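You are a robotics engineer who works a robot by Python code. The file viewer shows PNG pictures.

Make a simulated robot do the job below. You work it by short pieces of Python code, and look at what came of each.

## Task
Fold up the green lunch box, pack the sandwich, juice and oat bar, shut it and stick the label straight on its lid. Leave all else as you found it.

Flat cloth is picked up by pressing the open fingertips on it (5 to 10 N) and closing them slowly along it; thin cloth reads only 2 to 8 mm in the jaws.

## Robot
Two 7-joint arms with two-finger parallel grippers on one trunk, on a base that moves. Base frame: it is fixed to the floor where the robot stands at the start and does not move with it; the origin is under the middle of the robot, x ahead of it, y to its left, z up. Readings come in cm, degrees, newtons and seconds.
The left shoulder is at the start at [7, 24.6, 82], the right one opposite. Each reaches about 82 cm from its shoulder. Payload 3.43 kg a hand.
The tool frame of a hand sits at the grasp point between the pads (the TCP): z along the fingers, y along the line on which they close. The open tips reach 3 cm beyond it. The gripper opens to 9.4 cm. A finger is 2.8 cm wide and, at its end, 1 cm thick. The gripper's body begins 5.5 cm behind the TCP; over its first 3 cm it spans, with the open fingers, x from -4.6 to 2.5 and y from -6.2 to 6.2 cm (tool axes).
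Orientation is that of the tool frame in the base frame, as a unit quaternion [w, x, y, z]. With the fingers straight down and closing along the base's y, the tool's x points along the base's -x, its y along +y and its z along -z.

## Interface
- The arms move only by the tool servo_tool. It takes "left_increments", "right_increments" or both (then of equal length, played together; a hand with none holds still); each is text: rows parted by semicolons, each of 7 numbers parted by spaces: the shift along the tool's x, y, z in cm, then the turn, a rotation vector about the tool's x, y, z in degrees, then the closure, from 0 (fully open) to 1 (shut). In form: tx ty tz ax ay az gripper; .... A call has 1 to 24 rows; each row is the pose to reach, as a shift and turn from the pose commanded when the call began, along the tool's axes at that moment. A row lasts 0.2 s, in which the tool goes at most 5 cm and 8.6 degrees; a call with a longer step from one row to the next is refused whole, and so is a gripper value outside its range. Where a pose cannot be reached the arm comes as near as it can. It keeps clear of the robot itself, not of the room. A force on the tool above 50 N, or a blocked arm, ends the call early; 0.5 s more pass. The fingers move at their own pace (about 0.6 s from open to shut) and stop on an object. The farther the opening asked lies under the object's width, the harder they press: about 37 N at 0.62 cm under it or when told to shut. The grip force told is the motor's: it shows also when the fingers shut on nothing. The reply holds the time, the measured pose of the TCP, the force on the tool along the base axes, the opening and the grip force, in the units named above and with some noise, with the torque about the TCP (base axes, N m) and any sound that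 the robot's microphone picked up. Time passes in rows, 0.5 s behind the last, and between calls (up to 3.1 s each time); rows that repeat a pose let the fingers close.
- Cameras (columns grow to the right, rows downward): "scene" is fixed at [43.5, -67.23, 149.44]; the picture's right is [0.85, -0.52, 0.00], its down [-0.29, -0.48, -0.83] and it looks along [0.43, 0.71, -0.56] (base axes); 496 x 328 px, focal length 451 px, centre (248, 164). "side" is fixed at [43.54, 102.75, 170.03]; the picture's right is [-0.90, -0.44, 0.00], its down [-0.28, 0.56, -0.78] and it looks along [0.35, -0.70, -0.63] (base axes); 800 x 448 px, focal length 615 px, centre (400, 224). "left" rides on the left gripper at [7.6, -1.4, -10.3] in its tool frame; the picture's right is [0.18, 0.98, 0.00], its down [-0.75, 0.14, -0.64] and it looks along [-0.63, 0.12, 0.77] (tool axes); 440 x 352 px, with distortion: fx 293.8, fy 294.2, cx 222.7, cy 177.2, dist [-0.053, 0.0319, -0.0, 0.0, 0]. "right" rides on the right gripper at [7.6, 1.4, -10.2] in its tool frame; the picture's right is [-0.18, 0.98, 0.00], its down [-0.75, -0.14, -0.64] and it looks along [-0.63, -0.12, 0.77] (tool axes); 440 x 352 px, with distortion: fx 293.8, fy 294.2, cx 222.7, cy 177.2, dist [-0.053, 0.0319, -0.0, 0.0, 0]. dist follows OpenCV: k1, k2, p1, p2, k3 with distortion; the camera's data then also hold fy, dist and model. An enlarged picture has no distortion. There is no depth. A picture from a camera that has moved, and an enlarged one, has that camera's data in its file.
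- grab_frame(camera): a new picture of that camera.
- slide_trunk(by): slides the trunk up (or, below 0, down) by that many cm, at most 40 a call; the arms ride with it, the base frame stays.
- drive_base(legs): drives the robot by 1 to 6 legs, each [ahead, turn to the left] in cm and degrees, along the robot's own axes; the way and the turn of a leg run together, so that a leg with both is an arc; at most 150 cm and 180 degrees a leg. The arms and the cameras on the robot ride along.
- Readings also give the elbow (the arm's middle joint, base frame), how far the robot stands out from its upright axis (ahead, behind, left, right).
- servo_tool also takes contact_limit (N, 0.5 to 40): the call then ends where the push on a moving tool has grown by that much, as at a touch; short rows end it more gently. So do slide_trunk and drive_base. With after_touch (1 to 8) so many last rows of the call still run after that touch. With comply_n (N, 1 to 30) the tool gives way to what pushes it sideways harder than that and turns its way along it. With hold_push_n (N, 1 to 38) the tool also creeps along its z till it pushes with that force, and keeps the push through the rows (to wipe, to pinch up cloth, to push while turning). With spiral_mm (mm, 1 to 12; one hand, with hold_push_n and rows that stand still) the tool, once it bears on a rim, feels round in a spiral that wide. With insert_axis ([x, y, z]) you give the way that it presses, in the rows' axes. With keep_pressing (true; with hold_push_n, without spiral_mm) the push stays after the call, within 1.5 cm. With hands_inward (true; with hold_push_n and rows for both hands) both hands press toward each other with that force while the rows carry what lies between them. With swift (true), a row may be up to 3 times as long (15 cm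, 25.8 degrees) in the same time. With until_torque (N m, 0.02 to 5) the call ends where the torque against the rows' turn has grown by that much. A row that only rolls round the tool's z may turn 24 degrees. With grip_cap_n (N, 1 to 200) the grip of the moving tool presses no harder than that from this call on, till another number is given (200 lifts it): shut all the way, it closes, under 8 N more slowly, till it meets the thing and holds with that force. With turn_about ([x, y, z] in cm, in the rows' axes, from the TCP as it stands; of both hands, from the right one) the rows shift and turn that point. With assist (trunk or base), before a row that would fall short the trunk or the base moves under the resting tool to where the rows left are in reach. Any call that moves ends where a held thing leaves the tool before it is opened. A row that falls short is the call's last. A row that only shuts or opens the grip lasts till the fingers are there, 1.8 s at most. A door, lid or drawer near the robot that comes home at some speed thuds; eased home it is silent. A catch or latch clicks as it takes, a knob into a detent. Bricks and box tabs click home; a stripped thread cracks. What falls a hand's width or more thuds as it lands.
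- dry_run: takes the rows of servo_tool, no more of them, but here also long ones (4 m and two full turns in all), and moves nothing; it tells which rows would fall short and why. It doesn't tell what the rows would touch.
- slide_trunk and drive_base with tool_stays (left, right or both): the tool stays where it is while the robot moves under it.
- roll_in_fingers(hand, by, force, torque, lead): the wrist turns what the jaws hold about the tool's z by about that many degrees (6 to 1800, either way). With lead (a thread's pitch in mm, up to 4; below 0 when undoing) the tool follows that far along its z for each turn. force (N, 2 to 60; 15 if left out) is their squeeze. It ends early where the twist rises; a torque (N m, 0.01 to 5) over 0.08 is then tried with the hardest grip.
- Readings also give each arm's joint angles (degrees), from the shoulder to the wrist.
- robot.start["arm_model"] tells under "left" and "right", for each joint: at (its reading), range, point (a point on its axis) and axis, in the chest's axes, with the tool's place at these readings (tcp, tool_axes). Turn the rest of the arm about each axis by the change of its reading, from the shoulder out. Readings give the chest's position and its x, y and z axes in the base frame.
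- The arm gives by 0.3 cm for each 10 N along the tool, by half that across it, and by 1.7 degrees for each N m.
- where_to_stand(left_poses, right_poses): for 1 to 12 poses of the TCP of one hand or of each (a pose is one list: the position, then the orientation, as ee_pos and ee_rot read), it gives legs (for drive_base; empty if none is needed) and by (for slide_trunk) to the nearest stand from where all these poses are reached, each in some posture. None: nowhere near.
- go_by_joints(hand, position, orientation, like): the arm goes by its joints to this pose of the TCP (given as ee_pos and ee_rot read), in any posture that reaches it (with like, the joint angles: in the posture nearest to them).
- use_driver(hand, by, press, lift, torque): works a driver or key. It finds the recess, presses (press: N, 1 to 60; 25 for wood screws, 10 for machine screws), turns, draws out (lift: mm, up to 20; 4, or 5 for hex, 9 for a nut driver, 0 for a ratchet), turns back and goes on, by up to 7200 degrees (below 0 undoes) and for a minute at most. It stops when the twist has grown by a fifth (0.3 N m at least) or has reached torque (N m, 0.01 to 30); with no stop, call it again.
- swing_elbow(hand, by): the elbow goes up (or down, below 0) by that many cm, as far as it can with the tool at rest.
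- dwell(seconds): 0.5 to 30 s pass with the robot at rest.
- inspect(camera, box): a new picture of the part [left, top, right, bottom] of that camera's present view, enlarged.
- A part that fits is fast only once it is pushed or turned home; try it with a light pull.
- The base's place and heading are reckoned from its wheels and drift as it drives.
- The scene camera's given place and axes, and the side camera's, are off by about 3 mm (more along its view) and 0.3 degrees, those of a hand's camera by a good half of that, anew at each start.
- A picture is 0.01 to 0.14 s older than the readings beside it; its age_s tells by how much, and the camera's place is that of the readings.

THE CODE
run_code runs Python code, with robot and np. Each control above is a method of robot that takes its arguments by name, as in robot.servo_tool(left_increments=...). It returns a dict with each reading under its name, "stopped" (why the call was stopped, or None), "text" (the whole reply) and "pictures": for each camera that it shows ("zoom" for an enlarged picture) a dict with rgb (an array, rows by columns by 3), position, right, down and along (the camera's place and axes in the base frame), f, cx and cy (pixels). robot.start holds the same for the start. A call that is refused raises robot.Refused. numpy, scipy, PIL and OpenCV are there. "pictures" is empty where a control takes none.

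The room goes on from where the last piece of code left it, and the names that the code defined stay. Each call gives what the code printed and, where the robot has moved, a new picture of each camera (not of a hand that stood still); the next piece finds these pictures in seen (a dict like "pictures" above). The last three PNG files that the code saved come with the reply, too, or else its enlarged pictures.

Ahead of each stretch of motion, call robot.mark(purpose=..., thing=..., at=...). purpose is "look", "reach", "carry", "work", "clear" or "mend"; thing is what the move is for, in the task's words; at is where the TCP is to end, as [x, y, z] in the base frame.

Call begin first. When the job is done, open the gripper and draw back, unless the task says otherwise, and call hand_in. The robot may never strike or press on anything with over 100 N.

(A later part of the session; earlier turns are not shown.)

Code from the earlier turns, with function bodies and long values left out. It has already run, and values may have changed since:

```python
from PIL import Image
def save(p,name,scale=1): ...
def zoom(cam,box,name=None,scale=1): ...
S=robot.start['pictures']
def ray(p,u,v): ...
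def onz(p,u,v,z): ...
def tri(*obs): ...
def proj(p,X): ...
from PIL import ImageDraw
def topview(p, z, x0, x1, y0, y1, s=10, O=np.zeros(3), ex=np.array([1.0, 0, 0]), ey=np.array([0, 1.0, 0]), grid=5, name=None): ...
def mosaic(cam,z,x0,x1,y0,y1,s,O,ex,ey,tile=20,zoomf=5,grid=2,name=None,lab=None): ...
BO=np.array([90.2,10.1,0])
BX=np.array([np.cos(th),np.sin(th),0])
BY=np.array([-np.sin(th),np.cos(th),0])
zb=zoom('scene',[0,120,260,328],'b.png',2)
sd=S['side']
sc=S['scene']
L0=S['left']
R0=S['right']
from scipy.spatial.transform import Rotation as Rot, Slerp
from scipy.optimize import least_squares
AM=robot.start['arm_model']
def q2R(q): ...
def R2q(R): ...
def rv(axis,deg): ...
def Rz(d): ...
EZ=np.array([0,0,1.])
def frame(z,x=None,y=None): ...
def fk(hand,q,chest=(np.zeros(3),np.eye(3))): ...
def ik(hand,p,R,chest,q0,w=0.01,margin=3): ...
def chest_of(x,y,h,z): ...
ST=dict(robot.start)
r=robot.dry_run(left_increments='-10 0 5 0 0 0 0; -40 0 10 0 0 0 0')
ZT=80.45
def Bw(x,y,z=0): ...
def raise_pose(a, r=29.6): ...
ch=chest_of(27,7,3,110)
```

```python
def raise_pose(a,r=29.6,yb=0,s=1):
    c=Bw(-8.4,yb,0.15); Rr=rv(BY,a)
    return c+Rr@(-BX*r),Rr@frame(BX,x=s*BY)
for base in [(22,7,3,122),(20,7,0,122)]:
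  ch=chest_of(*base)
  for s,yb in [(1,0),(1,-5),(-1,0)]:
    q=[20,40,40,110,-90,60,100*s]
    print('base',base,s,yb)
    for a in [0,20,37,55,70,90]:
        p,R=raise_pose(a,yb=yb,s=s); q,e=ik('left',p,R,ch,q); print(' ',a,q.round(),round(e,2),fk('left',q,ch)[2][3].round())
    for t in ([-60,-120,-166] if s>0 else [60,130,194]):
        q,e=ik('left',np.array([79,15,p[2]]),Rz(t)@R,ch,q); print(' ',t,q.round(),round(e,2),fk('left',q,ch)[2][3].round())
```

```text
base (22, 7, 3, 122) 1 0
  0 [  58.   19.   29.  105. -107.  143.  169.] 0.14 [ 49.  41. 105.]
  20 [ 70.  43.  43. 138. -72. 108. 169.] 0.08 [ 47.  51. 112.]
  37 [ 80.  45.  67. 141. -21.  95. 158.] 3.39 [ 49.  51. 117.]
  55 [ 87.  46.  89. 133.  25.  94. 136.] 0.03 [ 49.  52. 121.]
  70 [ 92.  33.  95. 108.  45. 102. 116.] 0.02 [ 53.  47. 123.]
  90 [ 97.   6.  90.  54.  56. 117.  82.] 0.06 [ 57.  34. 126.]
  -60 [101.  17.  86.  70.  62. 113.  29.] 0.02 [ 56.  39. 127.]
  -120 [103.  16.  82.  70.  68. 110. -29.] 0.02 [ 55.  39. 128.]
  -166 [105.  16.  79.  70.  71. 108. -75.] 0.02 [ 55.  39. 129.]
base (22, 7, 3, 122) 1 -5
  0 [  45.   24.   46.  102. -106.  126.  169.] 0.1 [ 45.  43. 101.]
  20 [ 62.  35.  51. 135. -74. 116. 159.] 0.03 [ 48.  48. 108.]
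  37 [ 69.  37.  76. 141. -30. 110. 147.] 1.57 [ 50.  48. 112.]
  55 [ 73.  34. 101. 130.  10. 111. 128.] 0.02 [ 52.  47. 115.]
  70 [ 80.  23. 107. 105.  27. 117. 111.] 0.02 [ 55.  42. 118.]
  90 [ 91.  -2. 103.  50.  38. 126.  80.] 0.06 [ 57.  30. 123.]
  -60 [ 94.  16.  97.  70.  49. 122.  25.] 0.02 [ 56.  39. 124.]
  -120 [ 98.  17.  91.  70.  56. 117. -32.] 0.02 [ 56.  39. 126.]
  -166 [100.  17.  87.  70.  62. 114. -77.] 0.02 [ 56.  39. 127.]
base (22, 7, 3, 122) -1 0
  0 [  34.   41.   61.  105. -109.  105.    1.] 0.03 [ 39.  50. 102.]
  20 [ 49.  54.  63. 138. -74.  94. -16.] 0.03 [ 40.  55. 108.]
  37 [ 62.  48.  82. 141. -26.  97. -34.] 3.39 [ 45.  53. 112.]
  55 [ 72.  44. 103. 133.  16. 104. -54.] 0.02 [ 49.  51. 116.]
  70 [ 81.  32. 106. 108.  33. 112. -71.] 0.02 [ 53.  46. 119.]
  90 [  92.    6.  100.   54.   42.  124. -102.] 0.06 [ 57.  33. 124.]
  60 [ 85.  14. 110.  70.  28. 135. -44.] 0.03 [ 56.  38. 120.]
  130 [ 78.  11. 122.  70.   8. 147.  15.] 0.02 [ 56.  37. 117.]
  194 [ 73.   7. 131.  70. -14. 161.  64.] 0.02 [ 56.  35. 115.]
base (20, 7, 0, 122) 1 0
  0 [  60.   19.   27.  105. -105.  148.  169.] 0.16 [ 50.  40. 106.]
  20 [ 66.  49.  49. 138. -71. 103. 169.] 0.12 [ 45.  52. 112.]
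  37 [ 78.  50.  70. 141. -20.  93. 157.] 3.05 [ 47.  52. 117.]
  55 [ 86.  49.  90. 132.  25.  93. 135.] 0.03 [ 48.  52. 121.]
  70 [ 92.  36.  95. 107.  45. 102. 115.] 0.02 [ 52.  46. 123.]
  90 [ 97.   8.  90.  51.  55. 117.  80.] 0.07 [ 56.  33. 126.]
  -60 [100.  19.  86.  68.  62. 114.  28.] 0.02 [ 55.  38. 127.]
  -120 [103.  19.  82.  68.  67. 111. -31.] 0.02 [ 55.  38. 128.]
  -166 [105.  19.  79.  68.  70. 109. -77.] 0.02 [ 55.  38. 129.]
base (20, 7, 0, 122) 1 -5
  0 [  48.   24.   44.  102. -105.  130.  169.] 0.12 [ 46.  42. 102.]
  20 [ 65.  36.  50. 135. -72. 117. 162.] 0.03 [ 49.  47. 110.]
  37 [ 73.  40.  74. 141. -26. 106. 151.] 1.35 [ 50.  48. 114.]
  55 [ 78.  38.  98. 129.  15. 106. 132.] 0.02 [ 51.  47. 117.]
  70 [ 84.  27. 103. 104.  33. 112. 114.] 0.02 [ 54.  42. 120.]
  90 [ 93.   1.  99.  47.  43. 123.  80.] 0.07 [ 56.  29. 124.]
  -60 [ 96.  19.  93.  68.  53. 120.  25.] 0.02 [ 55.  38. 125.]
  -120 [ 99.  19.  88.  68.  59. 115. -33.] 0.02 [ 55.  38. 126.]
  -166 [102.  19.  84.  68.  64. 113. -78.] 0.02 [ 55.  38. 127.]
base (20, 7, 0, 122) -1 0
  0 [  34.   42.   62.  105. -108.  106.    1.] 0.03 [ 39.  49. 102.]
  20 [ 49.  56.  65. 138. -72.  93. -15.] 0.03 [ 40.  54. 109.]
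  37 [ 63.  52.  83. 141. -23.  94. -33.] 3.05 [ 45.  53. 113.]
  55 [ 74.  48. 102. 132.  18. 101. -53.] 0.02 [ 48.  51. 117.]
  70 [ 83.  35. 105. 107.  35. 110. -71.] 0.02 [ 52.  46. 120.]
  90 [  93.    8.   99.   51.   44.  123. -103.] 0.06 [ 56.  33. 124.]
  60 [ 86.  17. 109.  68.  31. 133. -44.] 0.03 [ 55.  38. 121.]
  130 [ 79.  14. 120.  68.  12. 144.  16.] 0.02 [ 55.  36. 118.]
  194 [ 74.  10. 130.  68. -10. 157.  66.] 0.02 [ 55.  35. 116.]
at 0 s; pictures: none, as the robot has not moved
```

```python
def cradle_pose(a,pitch,s,yb=0,r=31.1,op=9.4,ins=0.5):
    # flap edge rests on the near pad, ins cm behind the TCP
    c=Bw(-8.4,yb,0.15); e=c+rv(BY,a)@(-BX*r)
    R=rv(BY,pitch)@frame(BX,x=s*BY)
    n=rv(BY,pitch)@EZ
    return e+n*op/2+R[:,2]*ins,R
for base in [(27,7,3,118),(24,7,3,122)]:
  ch=chest_of(*base)
  for s in (-1,1):
    q=[100,30,30,110,20,-120,73-75*s]
    print('base',base,s)
    for a,pt in [(0,45),(15,62),(30,78),(45,88),(70,90),(90,90)]:
        p,R=cradle_pose(a,pt,s,op=6 if a<80 else 0); q,e=ik('left',p,R,ch,q); print(' ',a,p,q.round(),round(e,2),fk('left',q,ch)[2][3].round())
    for t in ([-60,-120,-166] if s<0 else [60,130,194]):
        q,e=ik('left',np.array([79,15,p[2]]),Rz(t)@R,ch,q); print(' ',t,q.round(),round(e,2),fk('left',q,ch)[2][3].round())
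```

```text
base (27, 7, 3, 118) -1
  0 [54.33 18.87 82.37] [  -2.   49.  122.  141. -161.  -86.  169.] 5.04 [32. 52. 97.]
  15 [55.76 18.52 89.62] [  -5.   22.  134.  141. -139. -128.  169.] 4.61 [32. 41. 90.]
  30 [58.92 17.74 96.28] [ -16.  -20.  144.  141. -144. -161.  151.] 2.88 [28. 20. 92.]
  45 [ 63.7   16.56 102.2 ] [  -9.  -20.  144.  138. -144. -161.  153.] 9.98 [31. 20. 91.]
  70 [ 74.71  13.83 109.32] [  21.  -20.  144.  114. -132. -161.  169.] 15.52 [45. 21. 94.]
  90 [ 82.12  12.   111.2 ] [ 107.   13.   86.   70.  -35. -117.  169.] 0.1 [ 60.  37. 126.]
  -60 [  97.   22.  100.   83.  -37. -131.  123.] 0.02 [ 60.  41. 122.]
  -120 [  86.   18.  116.   83.  -36. -150.   77.] 0.02 [ 61.  40. 117.]
  -166 [  82.   16.  121.   83.  -31. -161.   40.] 0.01 [ 61.  39. 115.]
base (27, 7, 3, 118) 1
  0 [54.33 18.87 82.37] [  89.   18.   30.  141. -147. -107.   79.] 0.94 [ 60.  41. 115.]
  15 [55.76 18.52 89.62] [ 103.   28.   51.  141. -112.  -82.   43.] 4.61 [ 58.  45. 122.]
  30 [58.92 17.74 96.28] [112.  41.  64. 141. -76. -82.  16.] 0.43 [ 54.  50. 126.]
  45 [ 63.7   16.56 102.2 ] [116.  37.  72. 125. -49. -91.   3.] 0.02 [ 55.  49. 128.]
  70 [ 74.71  13.83 109.32] [ 116.   24.   76.   94.  -34. -104.   -8.] 0.02 [ 57.  43. 129.]
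  90 [ 82.12  12.   111.2 ] [ 113.   12.   77.   70.  -31. -111.  -16.] 0.02 [ 59.  37. 128.]
  60 [126.  17.  62.  83. -24. -97.  36.] 0.02 [ 56.  39. 134.]
  130 [138.   9.  44.  83. -10. -86.  93.] 0.02 [ 53.  35. 138.]
  194 [146.  -2.  30.  83.   6. -79. 143.] 0.01 [ 51.  30. 141.]
base (24, 7, 3, 122) -1
  0 [54.33 18.87 82.37] [   2.   50.  120.  136. -161.  -79.  169.] 4.66 [ 31.  53. 102.]
  15 [55.76 18.52 89.62] [   0.   38.  131.  141. -140. -109.  169.] 0.74 [31. 48. 98.]
  30 [58.92 17.74 96.28] [  -7.   -4.  144.  137. -126. -161.  169.] 3.22 [29. 28. 93.]
  45 [ 63.7   16.56 102.2 ] [  -6.  -20.  144.  131. -144. -161.  156.] 8.79 [30. 20. 95.]
  70 [ 74.71  13.83 109.32] [ 108.   22.   78.   88.  -41. -103.  169.] 0.13 [ 56.  42. 130.]
  90 [ 82.12  12.   111.2 ] [ 105.    9.   80.   62.  -38. -110.  160.] 0.02 [ 58.  35. 129.]
  -60 [  98.   19.   92.   76.  -43. -119.  111.] 0.02 [ 57.  40. 126.]
  -120 [  89.   18.  106.   76.  -47. -132.   59.] 0.02 [ 58.  40. 122.]
  -166 [  81.   15.  116.   76.  -48. -144.   20.] 0.01 [ 58.  39. 119.]
base (24, 7, 3, 122) 1
  0 [54.33 18.87 82.37] [  87.   20.   29.  134. -154.  -97.   74.] 0.09 [ 57.  42. 118.]
  15 [55.76 18.52 89.62] [ 108.   26.   38.  141. -128.  -71.   48.] 0.74 [ 55.  44. 128.]
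  30 [58.92 17.74 96.28] [116.  35.  53. 135. -84. -68.  12.] 0.03 [ 52.  48. 132.]
  45 [ 63.7   16.56 102.2 ] [117.  32.  62. 120. -54. -80.  -5.] 0.02 [ 53.  46. 133.]
  70 [ 74.71  13.83 109.32] [116.  20.  68.  89. -37. -95. -17.] 0.02 [ 55.  41. 133.]
  90 [ 82.12  12.   111.2 ] [ 111.    8.   70.   62.  -32. -104.  -25.] 0.02 [ 57.  34. 131.]
  60 [124.  12.  55.  76. -24. -90.  28.] 0.02 [ 54.  37. 137.]
  130 [133.   3.  38.  76.  -8. -81.  86.] 0.02 [ 52.  33. 140.]
  194 [139.  -7.  25.  76.   9. -76. 138.] 0.02 [ 51.  28. 142.]
at 0 s; pictures: none, as the robot has not moved
```

```python
from scipy.interpolate import PchipInterpolator
CMD={}; GR={'left':0.,'right':0.}
def upd(r):
    for k,v in r.items():
        if k not in('pictures',): ST[k]=v
    return r
def pose(h): return np.array(ST[h+'_ee_pos'],float),q2R(ST[h+'_ee_rot'])
def ang(Ra,Rb): return np.degrees(np.linalg.norm(Rot.from_matrix(Ra.T@Rb).as_rotvec()))
def clo(op): return float(np.clip(1-op/9.4,0,1))
def dense(start,wps,v,w,smooth=True):
    # wps: list of (p,R[,closure]); returns cost s and samples
    P=[start[0]];Rs=[start[1]];G=[start[2]]
    for wp in wps:
        P.append(np.array(wp[0],float));Rs.append(wp[1]);G.append(wp[2] if len(wp)>2 and wp[2] is not None else G[-1])
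    c=[0]
    for i in range(1,len(P)):
        c.append(c[-1]+max(np.linalg.norm(P[i]-P[i-1])/v,ang(Rs[i-1],Rs[i])/w,abs(G[i]-G[i-1])/0.34,1e-3))
    c=np.array(c);s=np.linspace(0,c[-1],600)
    P=np.array(P)
    Pd=PchipInterpolator(c,P)(s) if (smooth and len(P)>2) else np.stack([np.interp(s,c,P[:,k]) for k in range(3)],1)
    Rd=Slerp(c,Rot.from_matrix(np.array(Rs)))(s);Gd=np.interp(s,c,G)
    dp=np.linalg.norm(np.diff(Pd,axis=0),axis=1)/v
    da=np.degrees((Rd[:-1].inv()*Rd[1:]).magnitude())/w
    cc=np.r_[0,np.cumsum(np.maximum(np.maximum(dp,da),np.maximum(np.abs(np.diff(Gd))/0.34,1e-7)))]
    return cc,Pd,Rd,Gd
def sample(d,n):
    cc,Pd,Rd,Gd=d
    wts=np.ones(n)
    if n>=4: wts[0]=wts[-1]=0.5
    u=np.cumsum(wts)/wts.sum()*cc[-1]
    sl=Slerp(cc,Rd);u=np.minimum(u,cc[-1])
    return [(np.array([np.interp(x,cc,Pd[:,k]) for k in range(3)]),sl(x).as_matrix(),float(np.interp(x,cc,Gd))) for x in u]
def rows_txt(b,rows):
    out=[]
    for p,R,g in rows:
        t=b[1].T@(p-b[0]);a=np.degrees(Rot.from_matrix(b[1].T@R).as_rotvec())
        out.append('%.3f %.3f %.3f %.3f %.3f %.3f %.4f'%(*t,*a,min(1,max(0,g))))
    return '; '.join(out)
def brief(r,hs=('left','right')):
    for h in hs:
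        print(' ',h,'p',np.array(r[h+'_ee_pos']),'F',np.array(r[h+'_force']),'M',np.array(r[h+'_moment']),'op',r[h+'_opening'],'gf',r[h+'_finger_force'],'q',np.array(r[h+'_joint angles']).round())
    known=('time','left_','right_','trunk travel','robot x','stands out','chest ')
    ex=[l for l in r['text'].split('\n') if not l.startswith(known) or 'mean' in l]
    print('  t',r['time'],'stopped',r['stopped'],ex)
def go(left=None,right=None,v=3.5,w=7.5,hold=0,base='auto',dry=False,smooth=True,quiet=False,n=None,**kw):
    W={h:x for h,x in(('left',left),('right',right)) if x is not None}
    B={};D={}
    for h in W:
        m=pose(h);b=m
        if h in CMD and (base=='cmd' or (base=='auto' and np.linalg.norm(CMD[h][0]-m[0])<0.8 and ang(CMD[h][1],m[1])<3)): b=CMD[h]
        B[h]=b;D[h]=dense((b[0],b[1],GR[h]),W[h],v,w,smooth)
    N=max(int(np.ceil(d[0][-1]-1e-6)) for d in D.values());N=max(N,1)
    if N>=3:N+=1
    if n: N=max(N,n)
    RW={h:sample(D[h],N) for h in W}
    for h in W: RW[h]+= [RW[h][-1]]*hold
    N+=hold
    if dry:
        idx=np.unique(np.linspace(0,N-1,min(N,24)).round().astype(int))
        r=robot.dry_run(**{h+'_increments':rows_txt(B[h],[RW[h][i] for i in idx]) for h in W});print('dry',N,r['text']);return r
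    k=int(np.ceil(N/24));edges=np.linspace(0,N,k+1).round().astype(int)
    for a,b_ in zip(edges[:-1],edges[1:]):
        r=upd(robot.servo_tool(**{h+'_increments':rows_txt(B[h],RW[h][a:b_]) for h in W},**kw))
        if r['stopped'] or 'hold_push_n' in kw or 'comply_n' in kw:
            for h in W:
                CMD.pop(h,None)
                if not r['stopped']: GR[h]=RW[h][b_-1][2]
            if r['stopped']: break
            for h in W: B[h]=pose(h)
        else:
            for h in W:
                B[h]=CMD[h]=RW[h][b_-1][:2];GR[h]=RW[h][b_-1][2]
    if not quiet:
        brief(r,tuple(W))
        for h in W: print('  err',h,pose(h)[0]-RW[h][-1][0],round(ang(pose(h)[1],RW[h][-1][1]),1),'rows',N)
    return r
def mark(p,t,at): robot.mark(purpose=p,thing=t,at=[round(float(x),1) for x in at])
mark('reach','green lunch box',cradle_pose(0,45,1,yb=-3,op=6)[0])
r=upd(robot.slide_trunk(by=40,tool_stays='both'));print(r['text'])
```

```text
time: 6.7
left_ee_pos: [43.68, 21.72, 100.83]
left_ee_rot: [0.0, 0.0, 1.0, -0.001]
left_force: [0.6, -0.2, 0.0]
left_moment: [0.01, 0.04, -0.01]
left_opening: 9.4
left_finger_force: 0.0
left_joint angles: [142.0, 36.5, 26.0, 119.4, -44.9, -60.9, 65.9]
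left_elbow: [23.84, 40.81, 139.36]
right_ee_pos: [35.01, -7.03, 97.52]
right_ee_rot: [0.0, -0.001, 1.0, 0.0]
right_force: [0.5, 0.2, 0.1]
right_moment: [0.02, 0.02, 0.01]
right_opening: 9.41
right_finger_force: 0.1
right_joint angles: [139.3, 8.8, 38.3, 126.6, -44.5, -42.8, 87.2]
right_elbow: [27.4, -27.13, 142.45]
trunk travel left (down, up): [-80.0, 4.0]
robot x, y, heading: [0.06, 0.14, -0.2]
stands out: [49.4, 27.2, 48.5, 34.6]
chest position: [0.1, 0.04, 121.89]
chest axes: [[1.0, 0.0, -0.0002], [0.0, 1.0, -0.0001], [0.0002, 0.0001, 1.0]]
at 7 s; pictures: scene, side
```

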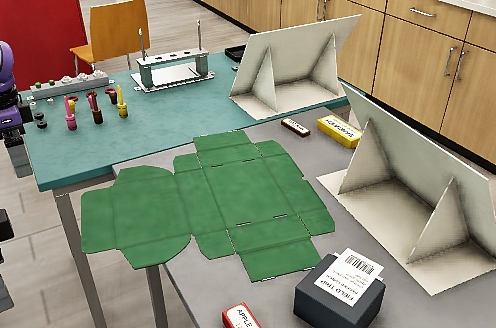

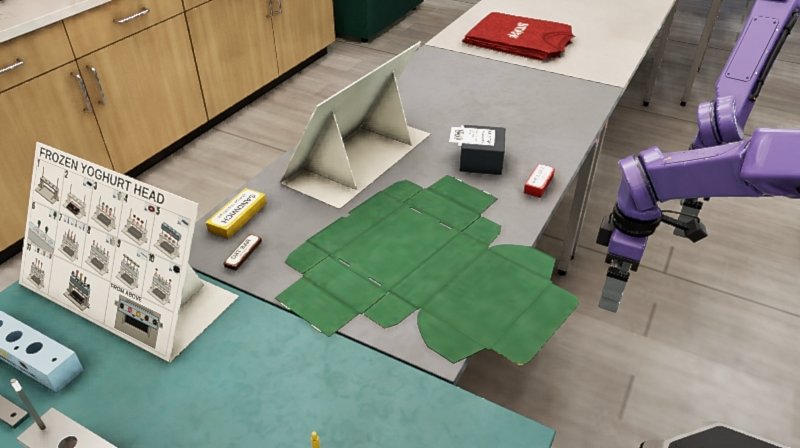

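```python
def legs_end(legs,s=(0,0,0)):
    x,y,h=s
    for L,t in legs:
        for i in range(50):
            h+=t/100;x+=L/50*np.cos(np.radians(h));y+=L/50*np.sin(np.radians(h));h+=t/100
    return np.array([x,y,h])
legs=[[12.2,30],[12.2,-24]];end=legs_end(legs,ST['robot x, y, heading']);print(end)
zA=rv(BX,30)@(-EZ); print(zA)
RA=frame(zA,x=-BX-BY)
tipA=Bw(0,-10,0.25); pA=tipA-3*zA
pL,RL=cradle_pose(0,45,1,yb=-3)
preL=pL-4*BX-0.5*EZ
hovR=Rz(-end[2]).dot(pA+9*EZ-2*BX-np.array([end[0],end[1],0]));RhovR=Rz(-end[2])@RA
print(preL,hovR)
pl0,Rl0=pose('left')
WL=[(preL+5*EZ-0.3*BX,RL,0),(preL,RL,0)]
WR=[(hovR,RhovR,1)]
go(left=WL,right=WR,dry=True)
ch=chest_of(*end,122)
print(ik('right',pA,RA,ch,[100,20,40,50,-40,-80,87]))
q=[100,30,30,110,-60,-90,0]
for a,pt in [(0,45),(8,55),(15,64),(30,80),(45,88),(70,90),(85,90)]:
    p,R=cradle_pose(a,pt,1,yb=-3,op=9.4 if a<80 else 0); q,e=ik('left',p,R,ch,q); print(' ',a,p,q.round(),round(e,2),fk('left',q,ch)[2][3].round())
```

```text
[23.25  6.92  5.8 ]
[ 0.12  0.49 -0.87]
[50.9  16.63 83.07] [ 61.23 -13.89  92.3 ]
dry 18 every row is in reach
(array([ 77.09,  28.76,  70.77,  58.38, -45.31, -49.05,   4.59]), np.float64(0.04295008252447143))
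  0 [54.78 15.67 83.57] [  80.   24.   42.  131. -152.  -94.   58.] 0.05 [ 53.  45. 115.]
  8 [55.52 15.49 87.21] [  90.   27.   48.  136. -135.  -85.   47.] 0.01 [ 53.  46. 120.]
  15 [56.55 15.23 90.26] [  97.   28.   54.  135. -117.  -78.   35.] 0.01 [ 53.  46. 123.]
  30 [59.83 14.42 96.47] [102.  30.  68. 125. -78. -81.  11.] 0.02 [ 53.  47. 126.]
  45 [ 64.63  13.23 102.26] [105.  25.  74. 110. -55. -91.  -0.] 0.02 [ 53.  44. 128.]
  70 [ 75.64  10.51 109.32] [ 106.   10.   80.   76.  -40. -105.  -13.] 0.03 [ 55.  37. 129.]
  85 [ 78.77   9.74 111.08] [ 105.    4.   81.   63.  -38. -109.  -17.] 0.01 [ 56.  34. 129.]
at 7 s; pictures: scene, side
```

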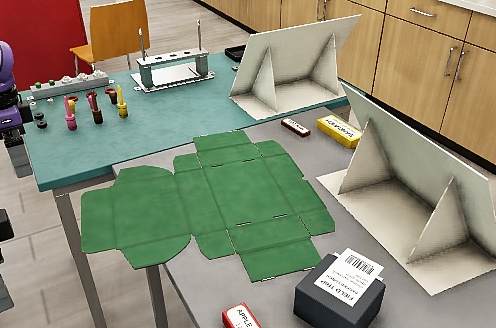

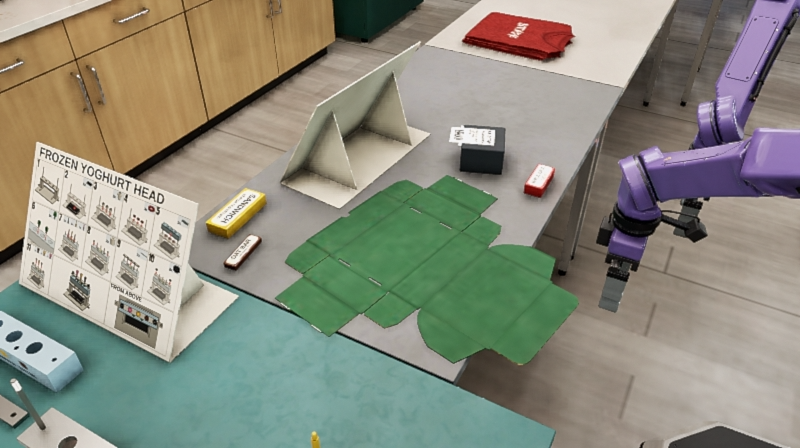

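```python
mark('reach','green lunch box',preL)
r=go(left=WL,right=WR)
r=upd(robot.drive_base(legs=legs,tool_stays='left'));CMD.clear();print(r['text'])
```

```text
left p [50.95 16.83 83.14] F [-0.1  0.9 -0.1] M [ 0.   -0.03 -0.01] op 9.4 gf 0.1 q [  99.   31.   30.  110. -164.  -51.   51.]
  right p [ 61.28 -13.91  92.42] F [-0.5 -0.4 -0.4] M [0.01 0.02 0.01] op 0.02 gf 29.0 q [ 95.  34.  58.  76. -40. -47.  12.]
  t 10.9 stopped None ["left joints allow a turn about the tool's z of: [220.0, -210.0]", "right joints allow a turn about the tool's z of: [210.0, -200.0]"]
  err left [0.05 0.2  0.07] 0.5 rows 18
  err right [ 0.05 -0.02  0.12] 0.3 rows 18
time: 19.8
left_ee_pos: [50.89, 16.74, 83.16]
left_ee_rot: [0.298, 0.728, 0.57, 0.237]
left_force: [0.6, -0.1, -0.3]
left_moment: [-0.01, 0.01, -0.03]
left_opening: 9.4
left_finger_force: 0.0
left_joint angles: [77.7, 22.8, 37.1, 133.7, -153.3, -101.8, 65.5]
left_elbow: [52.9, 43.88, 114.23]
right_ee_pos: [85.52, -1.23, 92.28]
right_ee_rot: [0.118, -0.222, 0.94, 0.229]
right_force: [-0.2, 0.1, 0.4]
right_moment: [-0.01, 0.04, 0.02]
right_opening: 0.02
right_finger_force: 28.6
right_joint angles: [96.0, 34.1, 57.1, 76.0, -39.8, -46.4, 12.2]
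right_elbow: [59.15, -28.78, 123.2]
trunk travel left (down, up): [-80.4, 3.6]
robot x, y, heading: [23.15, 6.99, 5.6]
stands out: [65.1, 27.2, 41.5, 46.8]
chest position: [23.27, 6.93, 122.33]
chest axes: [[0.9953, 0.0966, -0.0004], [-0.0966, 0.9953, 0.0001], [0.0004, -0.0001, 1.0]]
at 20 s; pictures: scene, right, left, side
```

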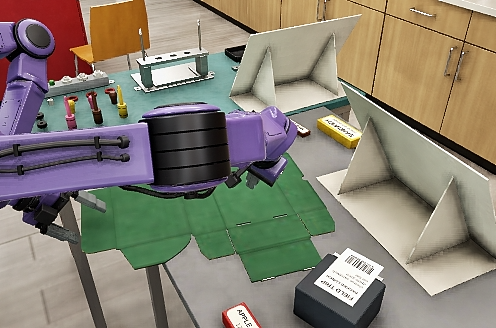

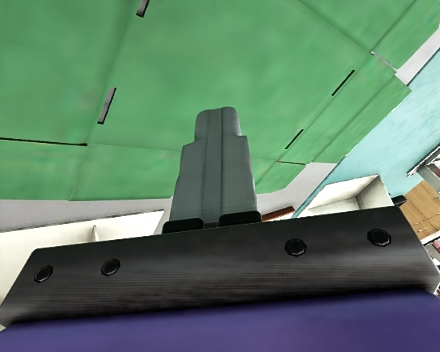

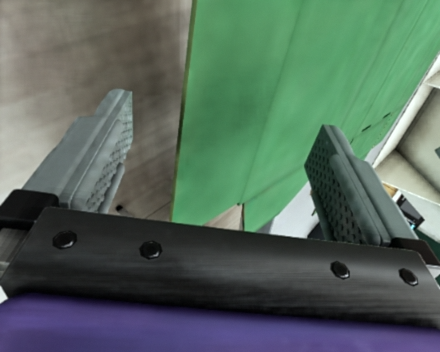

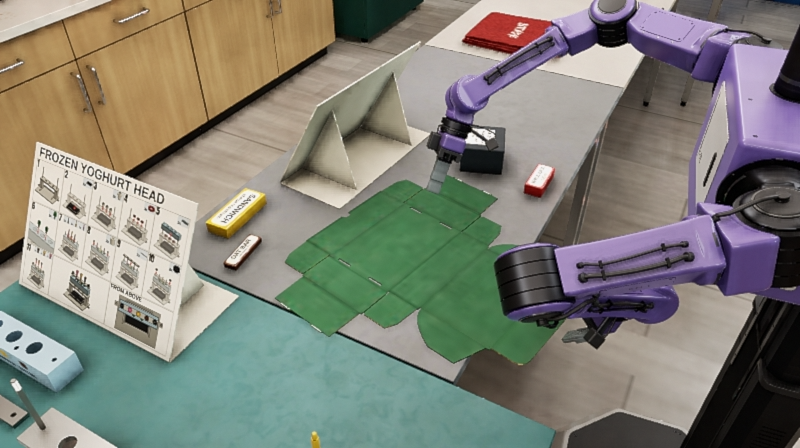

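```python
# box model: origin = middle of the floor on the table, x to the front wall, y to the left
XF,XB,YS,YW,HW=8.4,-8.4,12.8,12.45,7.8
def T(R=np.eye(3),t=(0,0,0)):
    M=np.eye(4);M[:3,:3]=R;M[:3,3]=t;return M
def hinge(pt,axis,deg):
    R=rv(axis,deg);pt=np.array(pt,float);return T(R,pt-R@pt)
ZH=0.15
def panels(a):
    g=lambda k:a.get(k,0)
    P={};I=np.eye(4)
    P['base']=(I,[(XB,-YS),(XF,-YS),(XF,YS),(XB,YS)])
    Mf=hinge((XF,0,ZH),(0,-1,0),g('front'));P['front']=(Mf,[(XF,-YW),(16.2,-YW),(16.2,-1.1),(15.2,0),(16.2,1.1),(16.2,YW),(XF,YW)])
    Mb=hinge((XB,0,ZH),(0,1,0),g('back'));P['back']=(Mb,[(XB,-YW),(-16.15,-YW),(-16.15,YW),(XB,YW)])
    Ml=Mb@hinge((-16.15,0,ZH),(0,1,0),g('lid'));P['lid']=(Ml,[(-16.15,-11.75),(-32.5,-11.75),(-32.5,11.75),(-16.15,11.75)])
    Mt=Ml@hinge((-32.5,0,ZH),(0,1,0),g('tuck'));P['tuck']=(Mt,[(-32.5,-11.2),(-37.6,-11.2),(-39.1,-10.6),(-39.65,-9.2),(-39.65,9.2),(-39.1,10.6),(-37.6,11.2),(-32.5,11.2)])
    for s,n in((1,'P'),(-1,'M')):
        P['ef'+n]=(Mf@hinge((0,s*YW,ZH),(s,0,0),g('ef'+n)),[(8.75,s*YW),(8.75,s*20.0),(9.15,s*20.4),(14.4,s*20.4),(15.65,s*17.9),(16.0,s*YW)])
        P['eb'+n]=(Mb@hinge((0,s*YW,ZH),(s,0,0),g('eb'+n)),[(-8.7,s*YW),(-8.7,s*20.0),(-9.1,s*20.4),(-14.35,s*20.4),(-15.55,s*17.9),(-15.9,s*YW)])
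        P['du'+n]=(Ml@hinge((0,s*11.75,ZH),(s,0,0),g('du'+n)),[(-16.4,s*11.75),(-16.6,s*13),(-17.4,s*14.5),(-19.6,s*16.5),(-23.3,s*18.55),(-29.4,s*18.55),(-31.8,s*11.75)])
        Ms=hinge((0,s*YS,ZH),(s,0,0),g('s'+n));P['s'+n]=(Ms,[(-8.45,s*YS),(-8.45,s*20.6),(8.5,s*20.6),(8.5,s*YS)])
        Mr=Ms@hinge((0,s*20.6,ZH),(s,0,0),g('i'+n)/2)
        Mi=Mr@hinge((0,s*21.25,ZH),(s,0,0),g('i'+n)/2);P['i'+n]=(Mi,[(-8.1,s*21.25),(-7.8,s*28.85),(7.8,s*28.85),(8.1,s*21.25)])
        for j,x in enumerate((-4.4,4.4)):
            P['slot%s%d'%(n,j)]=(I,[(x-1.7,s*11.88),(x-1.7,s*12.35),(x+1.7,s*12.35),(x+1.7,s*11.88)])
    return P
def boxT(x,y,h,z=None): return T(Rz(h),(x,y,ZT if z is None else z))
def world(B,M,pts,zz=0.25):
    X=np.array([[p[0],p[1],zz,1] for p in pts]);return (B@M@X.T).T[:,:3]
def overlay(p,B,a,name=None,scale=2,only=None,col=(255,0,255)):
    im=Image.fromarray(p['rgb']);im=im.resize((int(im.width*scale),int(im.height*scale)),Image.LANCZOS);d=ImageDraw.Draw(im)
    for k,(M,pts) in panels(a).items():
        if only and k not in only: continue
        X=world(B,M,pts);X=np.vstack([X,X[:1]])
        for i in range(len(X)-1):
            Y=np.linspace(X[i],X[i+1],12);D=Y-p['position'];zc=D@p['along']
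            ok=(zc>1)&(np.linalg.norm(D,axis=1)<zc*1.6)
            if ok.sum()>1: d.line([tuple(u) for u in proj(p,Y[ok])*scale],fill=col,width=1)
    if name: im.save(name)
    return im
o=Bw(0,0,0);B0=boxT(o[0],o[1],-13.9)
overlay(seen['right'],B0,{},'a.png');overlay(seen['left'],B0,{},'b.png');overlay(seen['side'],B0,{},'c.png',1.5)
```

```text
at 20 s; pictures: a.png, b.png, c.png
```

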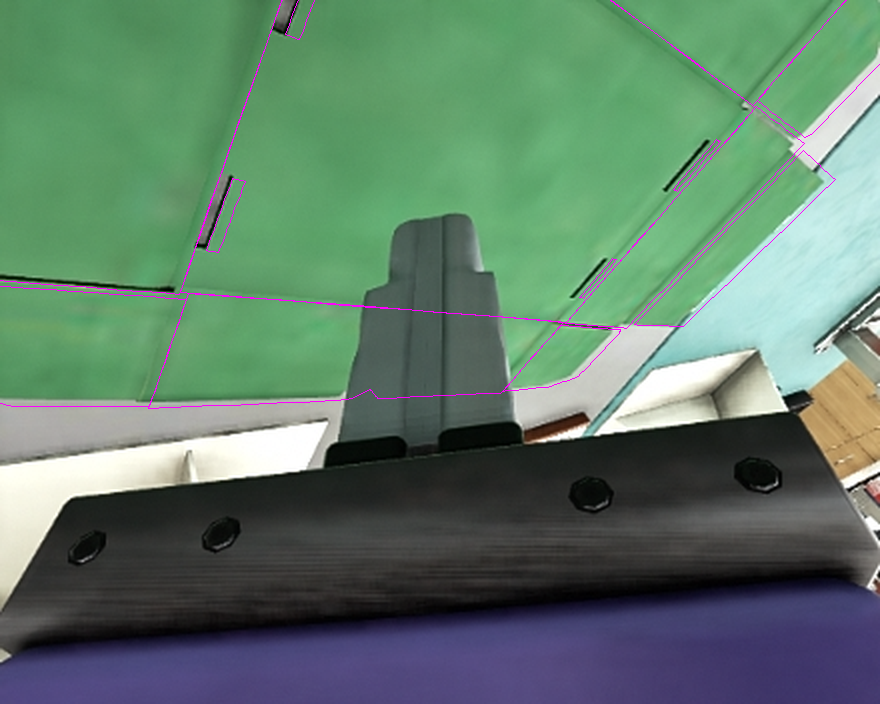

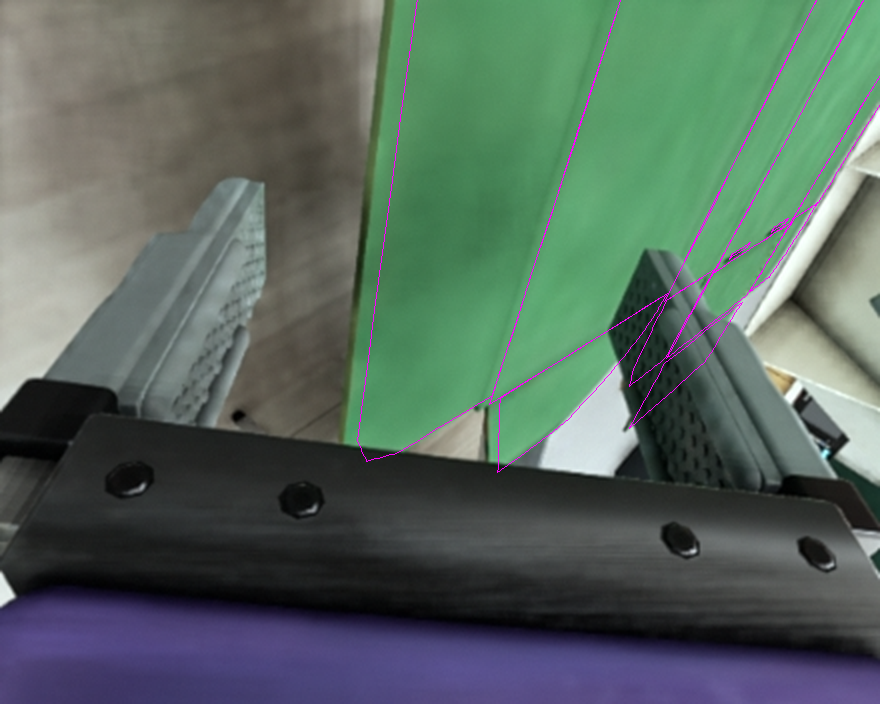

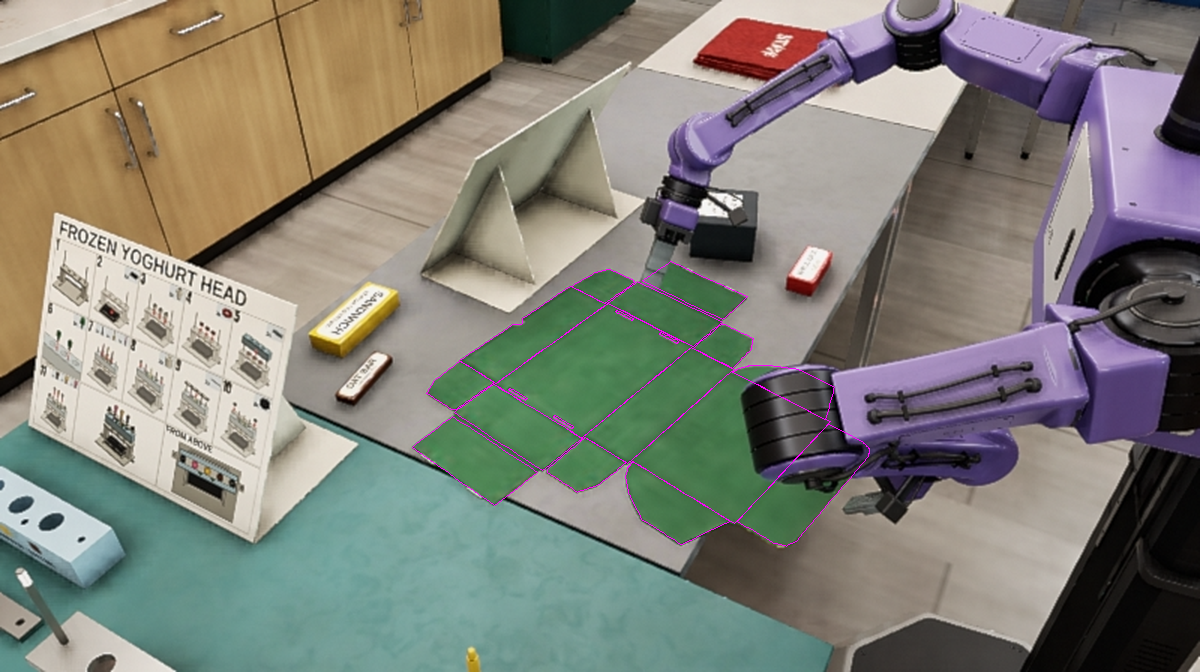

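```python
pr=seen['right']
def toB(B,X): return (np.linalg.inv(B)@np.r_[X,1])[:3]
for nm,uv in {'M1a':(230,176),'M1b':(201,247),'M0b':(280,32),'P0a':(709,141),'P0b':(665,191),'P1a':(606,259),'P1b':(572,297),'slit':(175,289),'inner P front':(672,325),'inner P back':(822,180)}.items():
    print(nm,toB(B0,onz(pr,uv[0]/2,uv[1]/2,80.7)))
mark('reach','green lunch box',pA)
go(right=[(pA+1.5*EZ,RA,1)],quiet=True)
r=go(right=[(pA-0.8*EZ,RA,1)],v=0.25,contact_limit=5)
print(r['text'])
p,R=pose('right');print('tip',p+3*R[:,2])
```

```text
M1a [  2.61 -12.47   0.25]
M1b [  5.95 -12.61   0.25]
M0b [ -2.7  -12.53   0.25]
P0a [-5.86 11.36  0.25]
P0b [-2.45 11.28  0.25]
P1a [ 2.8  11.24  0.25]
P1b [ 6.13 11.12  0.25]
slit [  8.23 -13.04   0.25]
inner P front [ 7.74 26.8   0.25]
inner P back [-7.33 27.05  0.25]
  right p [87.51 -1.03 83.57] F [0.  0.1 2.4] M [ 0.02  0.01 -0.01] op 0.02 gf 29.0 q [ 82.  26.  61.  58. -35. -45.  -1.]
  t 23.6 stopped stopped in row 10 (right hand): the force on the tool changed by as much as was asked; the commanded pose now lies on the row's line, as far along as the tool got ["right joints allow a turn about the tool's z of: [210.0, -180.0]", "stopped in row 10 (right hand): the force on the tool changed by as much as was asked; the commanded pose now lies on the row's line, as far along as the tool got"]
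  err right [-0.    0.15  1.07] 0.5 rows 11
time: 23.6
left_ee_pos: [50.97, 16.74, 83.09]
left_ee_rot: [0.299, 0.728, 0.569, 0.237]
left_force: [-0.9, -0.5, 0.6]
left_moment: [0.02, -0.04, 0.0]
left_opening: 9.4
left_finger_force: 0.1
left_joint angles: [77.7, 22.8, 37.1, 133.7, -153.3, -101.8, 65.5]
left_elbow: [52.9, 43.88, 114.23]
right_ee_pos: [87.51, -1.03, 83.57]
right_ee_rot: [0.123, -0.224, 0.939, 0.23]
right_force: [0.0, 0.1, 2.4]
right_moment: [0.02, 0.01, -0.01]
right_opening: 0.02
right_finger_force: 29.0
right_joint angles: [81.7, 26.0, 60.6, 57.6, -35.0, -44.7, -0.9]
right_elbow: [59.91, -24.83, 117.18]
right joints allow a turn about the tool's z of: [210.0, -180.0]
trunk travel left (down, up): [-80.4, 3.6]
robot x, y, heading: [23.14, 6.99, 5.7]
stands out: [67.1, 27.2, 41.5, 42.7]
chest position: [23.12, 6.9, 122.39]
chest axes: [[0.9953, 0.0967, 0.0002], [-0.0967, 0.9953, -0.0001], [-0.0002, 0.0001, 1.0]]
stopped in row 10 (right hand): the force on the tool changed by as much as was asked; the commanded pose now lies on the row's line, as far along as the tool got
tip [87.89  0.43 80.98]
at 24 s; pictures: scene, right, side
```

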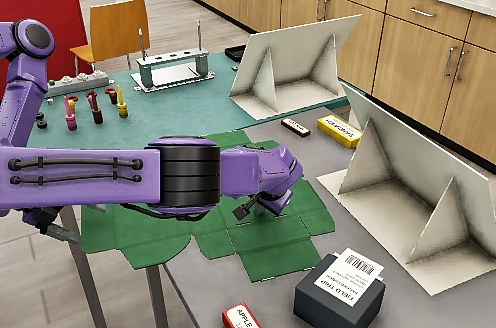

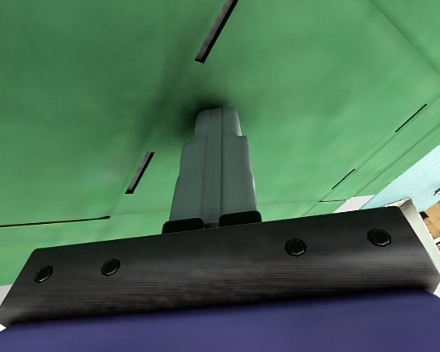

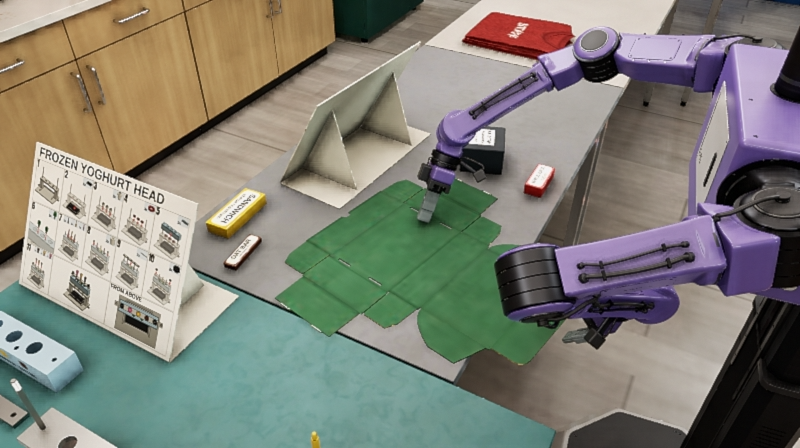

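```python
for nm,uv in {'M1a':(230,176),'M1b':(201,247),'M0b':(280,32),'P0a':(709,141),'P0b':(665,191),'P1a':(606,259),'P1b':(572,297),'slit':(175,289),'inner P front':(672,325),'inner P back':(822,180)}.items():
    print(nm,toB(B0,onz(pr,uv[0]/2,uv[1]/2,80.3)))
ZT=80.0
def go(left=None,right=None,v=3.5,w=7.5,hold=0,base='auto',dry=False,smooth=True,quiet=False,n=None,span=None,**kw):
    W={h:x for h,x in(('left',left),('right',right)) if x is not None}
    B={};D={};span=span or {}
    for h in W:
        m=pose(h);b=m
        if h in CMD and (base=='cmd' or (base=='auto' and np.linalg.norm(CMD[h][0]-m[0])<0.8 and ang(CMD[h][1],m[1])<3)): b=CMD[h]
        B[h]=b;D[h]=dense((b[0],b[1],GR[h]),W[h],v,w,smooth)
    def need(h):
        m=max(1,int(np.ceil(D[h][0][-1]-1e-6)));m+=(m>=3);a,b=span.get(h,(0,1));return m if (a,b)==(0,1) else int(np.ceil((m+1)/(b-a)))
    N=max(need(h) for h in W)
    if n: N=max(N,n)
    RW={}
    for h in W:
        a,b=span.get(h,(0,1));i,j=int(round(a*N)),int(round(b*N))
        s=sample(D[h],j-i);RW[h]=[(B[h][0],B[h][1],GR[h])]*i+s+[s[-1]]*(N-j+hold)
    N+=hold
    if dry:
        idx=np.unique(np.linspace(0,N-1,min(N,24)).round().astype(int))
        r=robot.dry_run(**{h+'_increments':rows_txt(B[h],[RW[h][i] for i in idx]) for h in W});print('dry',N,r['text']);return r
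    k=int(np.ceil(N/24));edges=np.linspace(0,N,k+1).round().astype(int)
    for a,b_ in zip(edges[:-1],edges[1:]):
        r=upd(robot.servo_tool(**{h+'_increments':rows_txt(B[h],RW[h][a:b_]) for h in W},**kw))
        if r['stopped'] or 'hold_push_n' in kw or 'comply_n' in kw:
            for h in W:
                CMD.pop(h,None)
                if not r['stopped']: GR[h]=RW[h][b_-1][2]
            if r['stopped']: break
            for h in W: B[h]=pose(h)
        else:
            for h in W:
                B[h]=CMD[h]=RW[h][b_-1][:2];GR[h]=RW[h][b_-1][2]
    if not quiet:
        brief(r)
        for h in W: print('  err',h,pose(h)[0]-RW[h][-1][0],round(ang(pose(h)[1],RW[h][-1][1]),1),'rows',N)
    return r
def brief(r,hs=('left','right')):
    for h in hs:
        print(' ',h,'p',np.array(r[h+'_ee_pos']),'F',np.array(r[h+'_force']),'M',np.array(r[h+'_moment']),'op',r[h+'_opening'],'gf',r[h+'_finger_force'],'q',np.array(r[h+'_joint angles']).round())
    known=('time','left_','right_','trunk travel','robot x','stands out','chest ','stopped','left joints allow','right joints allow')
    ex=[l for l in r['text'].split('\n') if not l.startswith(known) or 'mean' in l]
    print('  t',r['time'],'stopped',r['stopped'],ex)
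BO=BO+np.array([-0.25,-0.2,0])
WL=[cradle_pose(a,pt,1,yb=-3)+(0,) for a,pt in [(0,45),(4,50),(8,55),(15,64),(22,72),(30,80),(38,85),(45,88)]]
pR,RR=pose('right')
go(left=WL,dry=True)
```

```text
M1a [  2.85 -12.3   -0.15]
M1b [  6.26 -12.44  -0.15]
M0b [ -2.57 -12.37  -0.15]
P0a [-5.8  12.04 -0.15]
P0b [-2.32 11.96 -0.15]
P1a [ 3.05 11.92 -0.15]
P1b [ 6.45 11.8  -0.15]
slit [  8.6  -12.89  -0.15]
inner P front [ 8.09 27.81 -0.15]
inner P back [-7.3  28.07 -0.15]
dry 9 every row is in reach
at 24 s; pictures: scene, side
```

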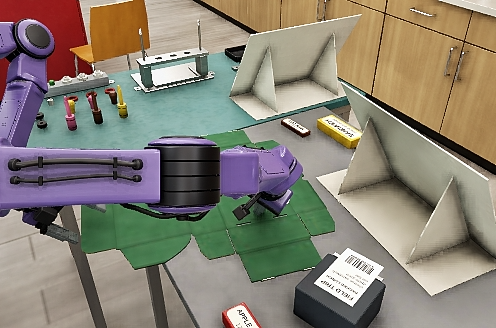

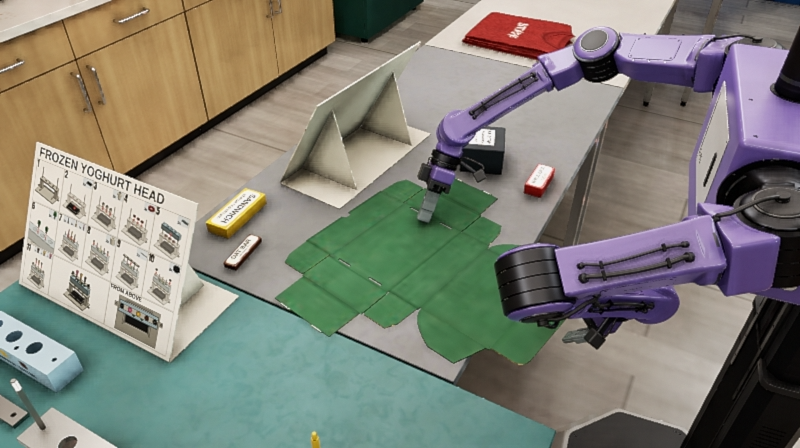

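```python
mark('work','green lunch box back wall',WL[-1][0])
r=go(left=WL,right=[(pR-0.22*EZ,RR,1)],v=1.8,w=4,span={'right':(0,0.15)},hold=3)
print(r['text'])
```

```text
left p [ 64.31  13.02 101.86] F [-1.8  1.2  0.3] M [-0.02  0.01 -0.04] op 9.4 gf 0.2 q [114.  22.  64. 110. -53. -79.  -6.]
  right p [87.46 -1.16 83.63] F [2.4 0.  6.2] M [-0.04 -0.07  0.  ] op 0.02 gf 28.0 q [ 82.  26.  61.  57. -35. -44.  -1.]
  t 27.6 stopped None ['left_mean force: [-1.37, 0.91, -0.21]', 'right_mean force: [1.69, -0.27, 5.28]']
  err left [-0.07 -0.01  0.05] 0.2 rows 20
  err right [-0.05 -0.13  0.28] 0.2 rows 20
time: 27.6
left_ee_pos: [64.31, 13.02, 101.86]
left_ee_rot: [0.014, 0.788, 0.615, 0.011]
left_force: [-1.8, 1.2, 0.3]
left_mean force: [-1.37, 0.91, -0.21]
left_moment: [-0.02, 0.01, -0.04]
left_opening: 9.4
left_finger_force: 0.2
left_joint angles: [113.7, 21.7, 64.5, 110.4, -52.9, -79.3, -5.9]
left_elbow: [52.59, 42.92, 132.54]
right_ee_pos: [87.46, -1.16, 83.63]
right_ee_rot: [0.124, -0.225, 0.939, 0.23]
right_force: [2.4, 0.0, 6.2]
right_mean force: [1.69, -0.27, 5.28]
right_moment: [-0.04, -0.07, 0.0]
right_opening: 0.02
right_finger_force: 28.0
right_joint angles: [81.5, 26.0, 60.7, 57.3, -35.0, -44.4, -1.4]
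right_elbow: [59.91, -24.83, 117.18]
left joints allow a turn about the tool's z of: [210.0, -230.0]
right joints allow a turn about the tool's z of: [210.0, -180.0]
trunk travel left (down, up): [-80.4, 3.6]
robot x, y, heading: [23.14, 6.99, 5.7]
stands out: [67.1, 27.2, 39.6, 42.7]
chest position: [23.07, 7.0, 122.45]
chest axes: [[0.9953, 0.0968, 0.0005], [-0.0968, 0.9953, -0.0003], [-0.0005, 0.0002, 1.0]]
at 28 s; pictures: scene, left, side
```

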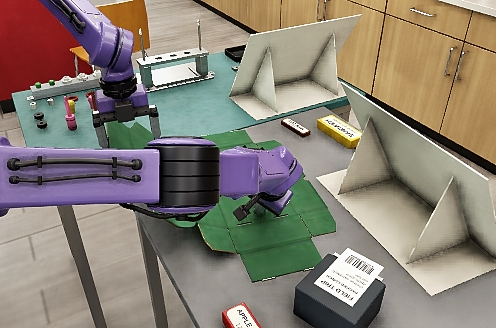

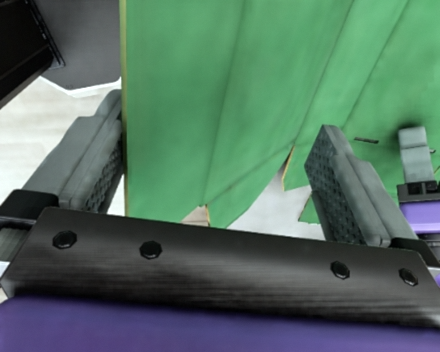

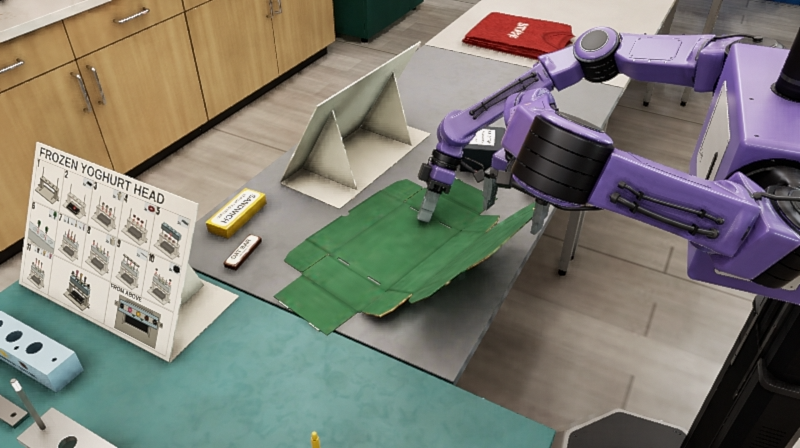

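```python
zs=zoom('side',[260,160,600,380]);save(zs,'a.png',1.5)
overlay(zs,B0,{'back':45},'b.png',1.5)
zc=zoom('scene',[150,150,350,300]);save(zc,'c.png',2)
```

```text
at 28 s; pictures: a.png, b.png, c.png
```

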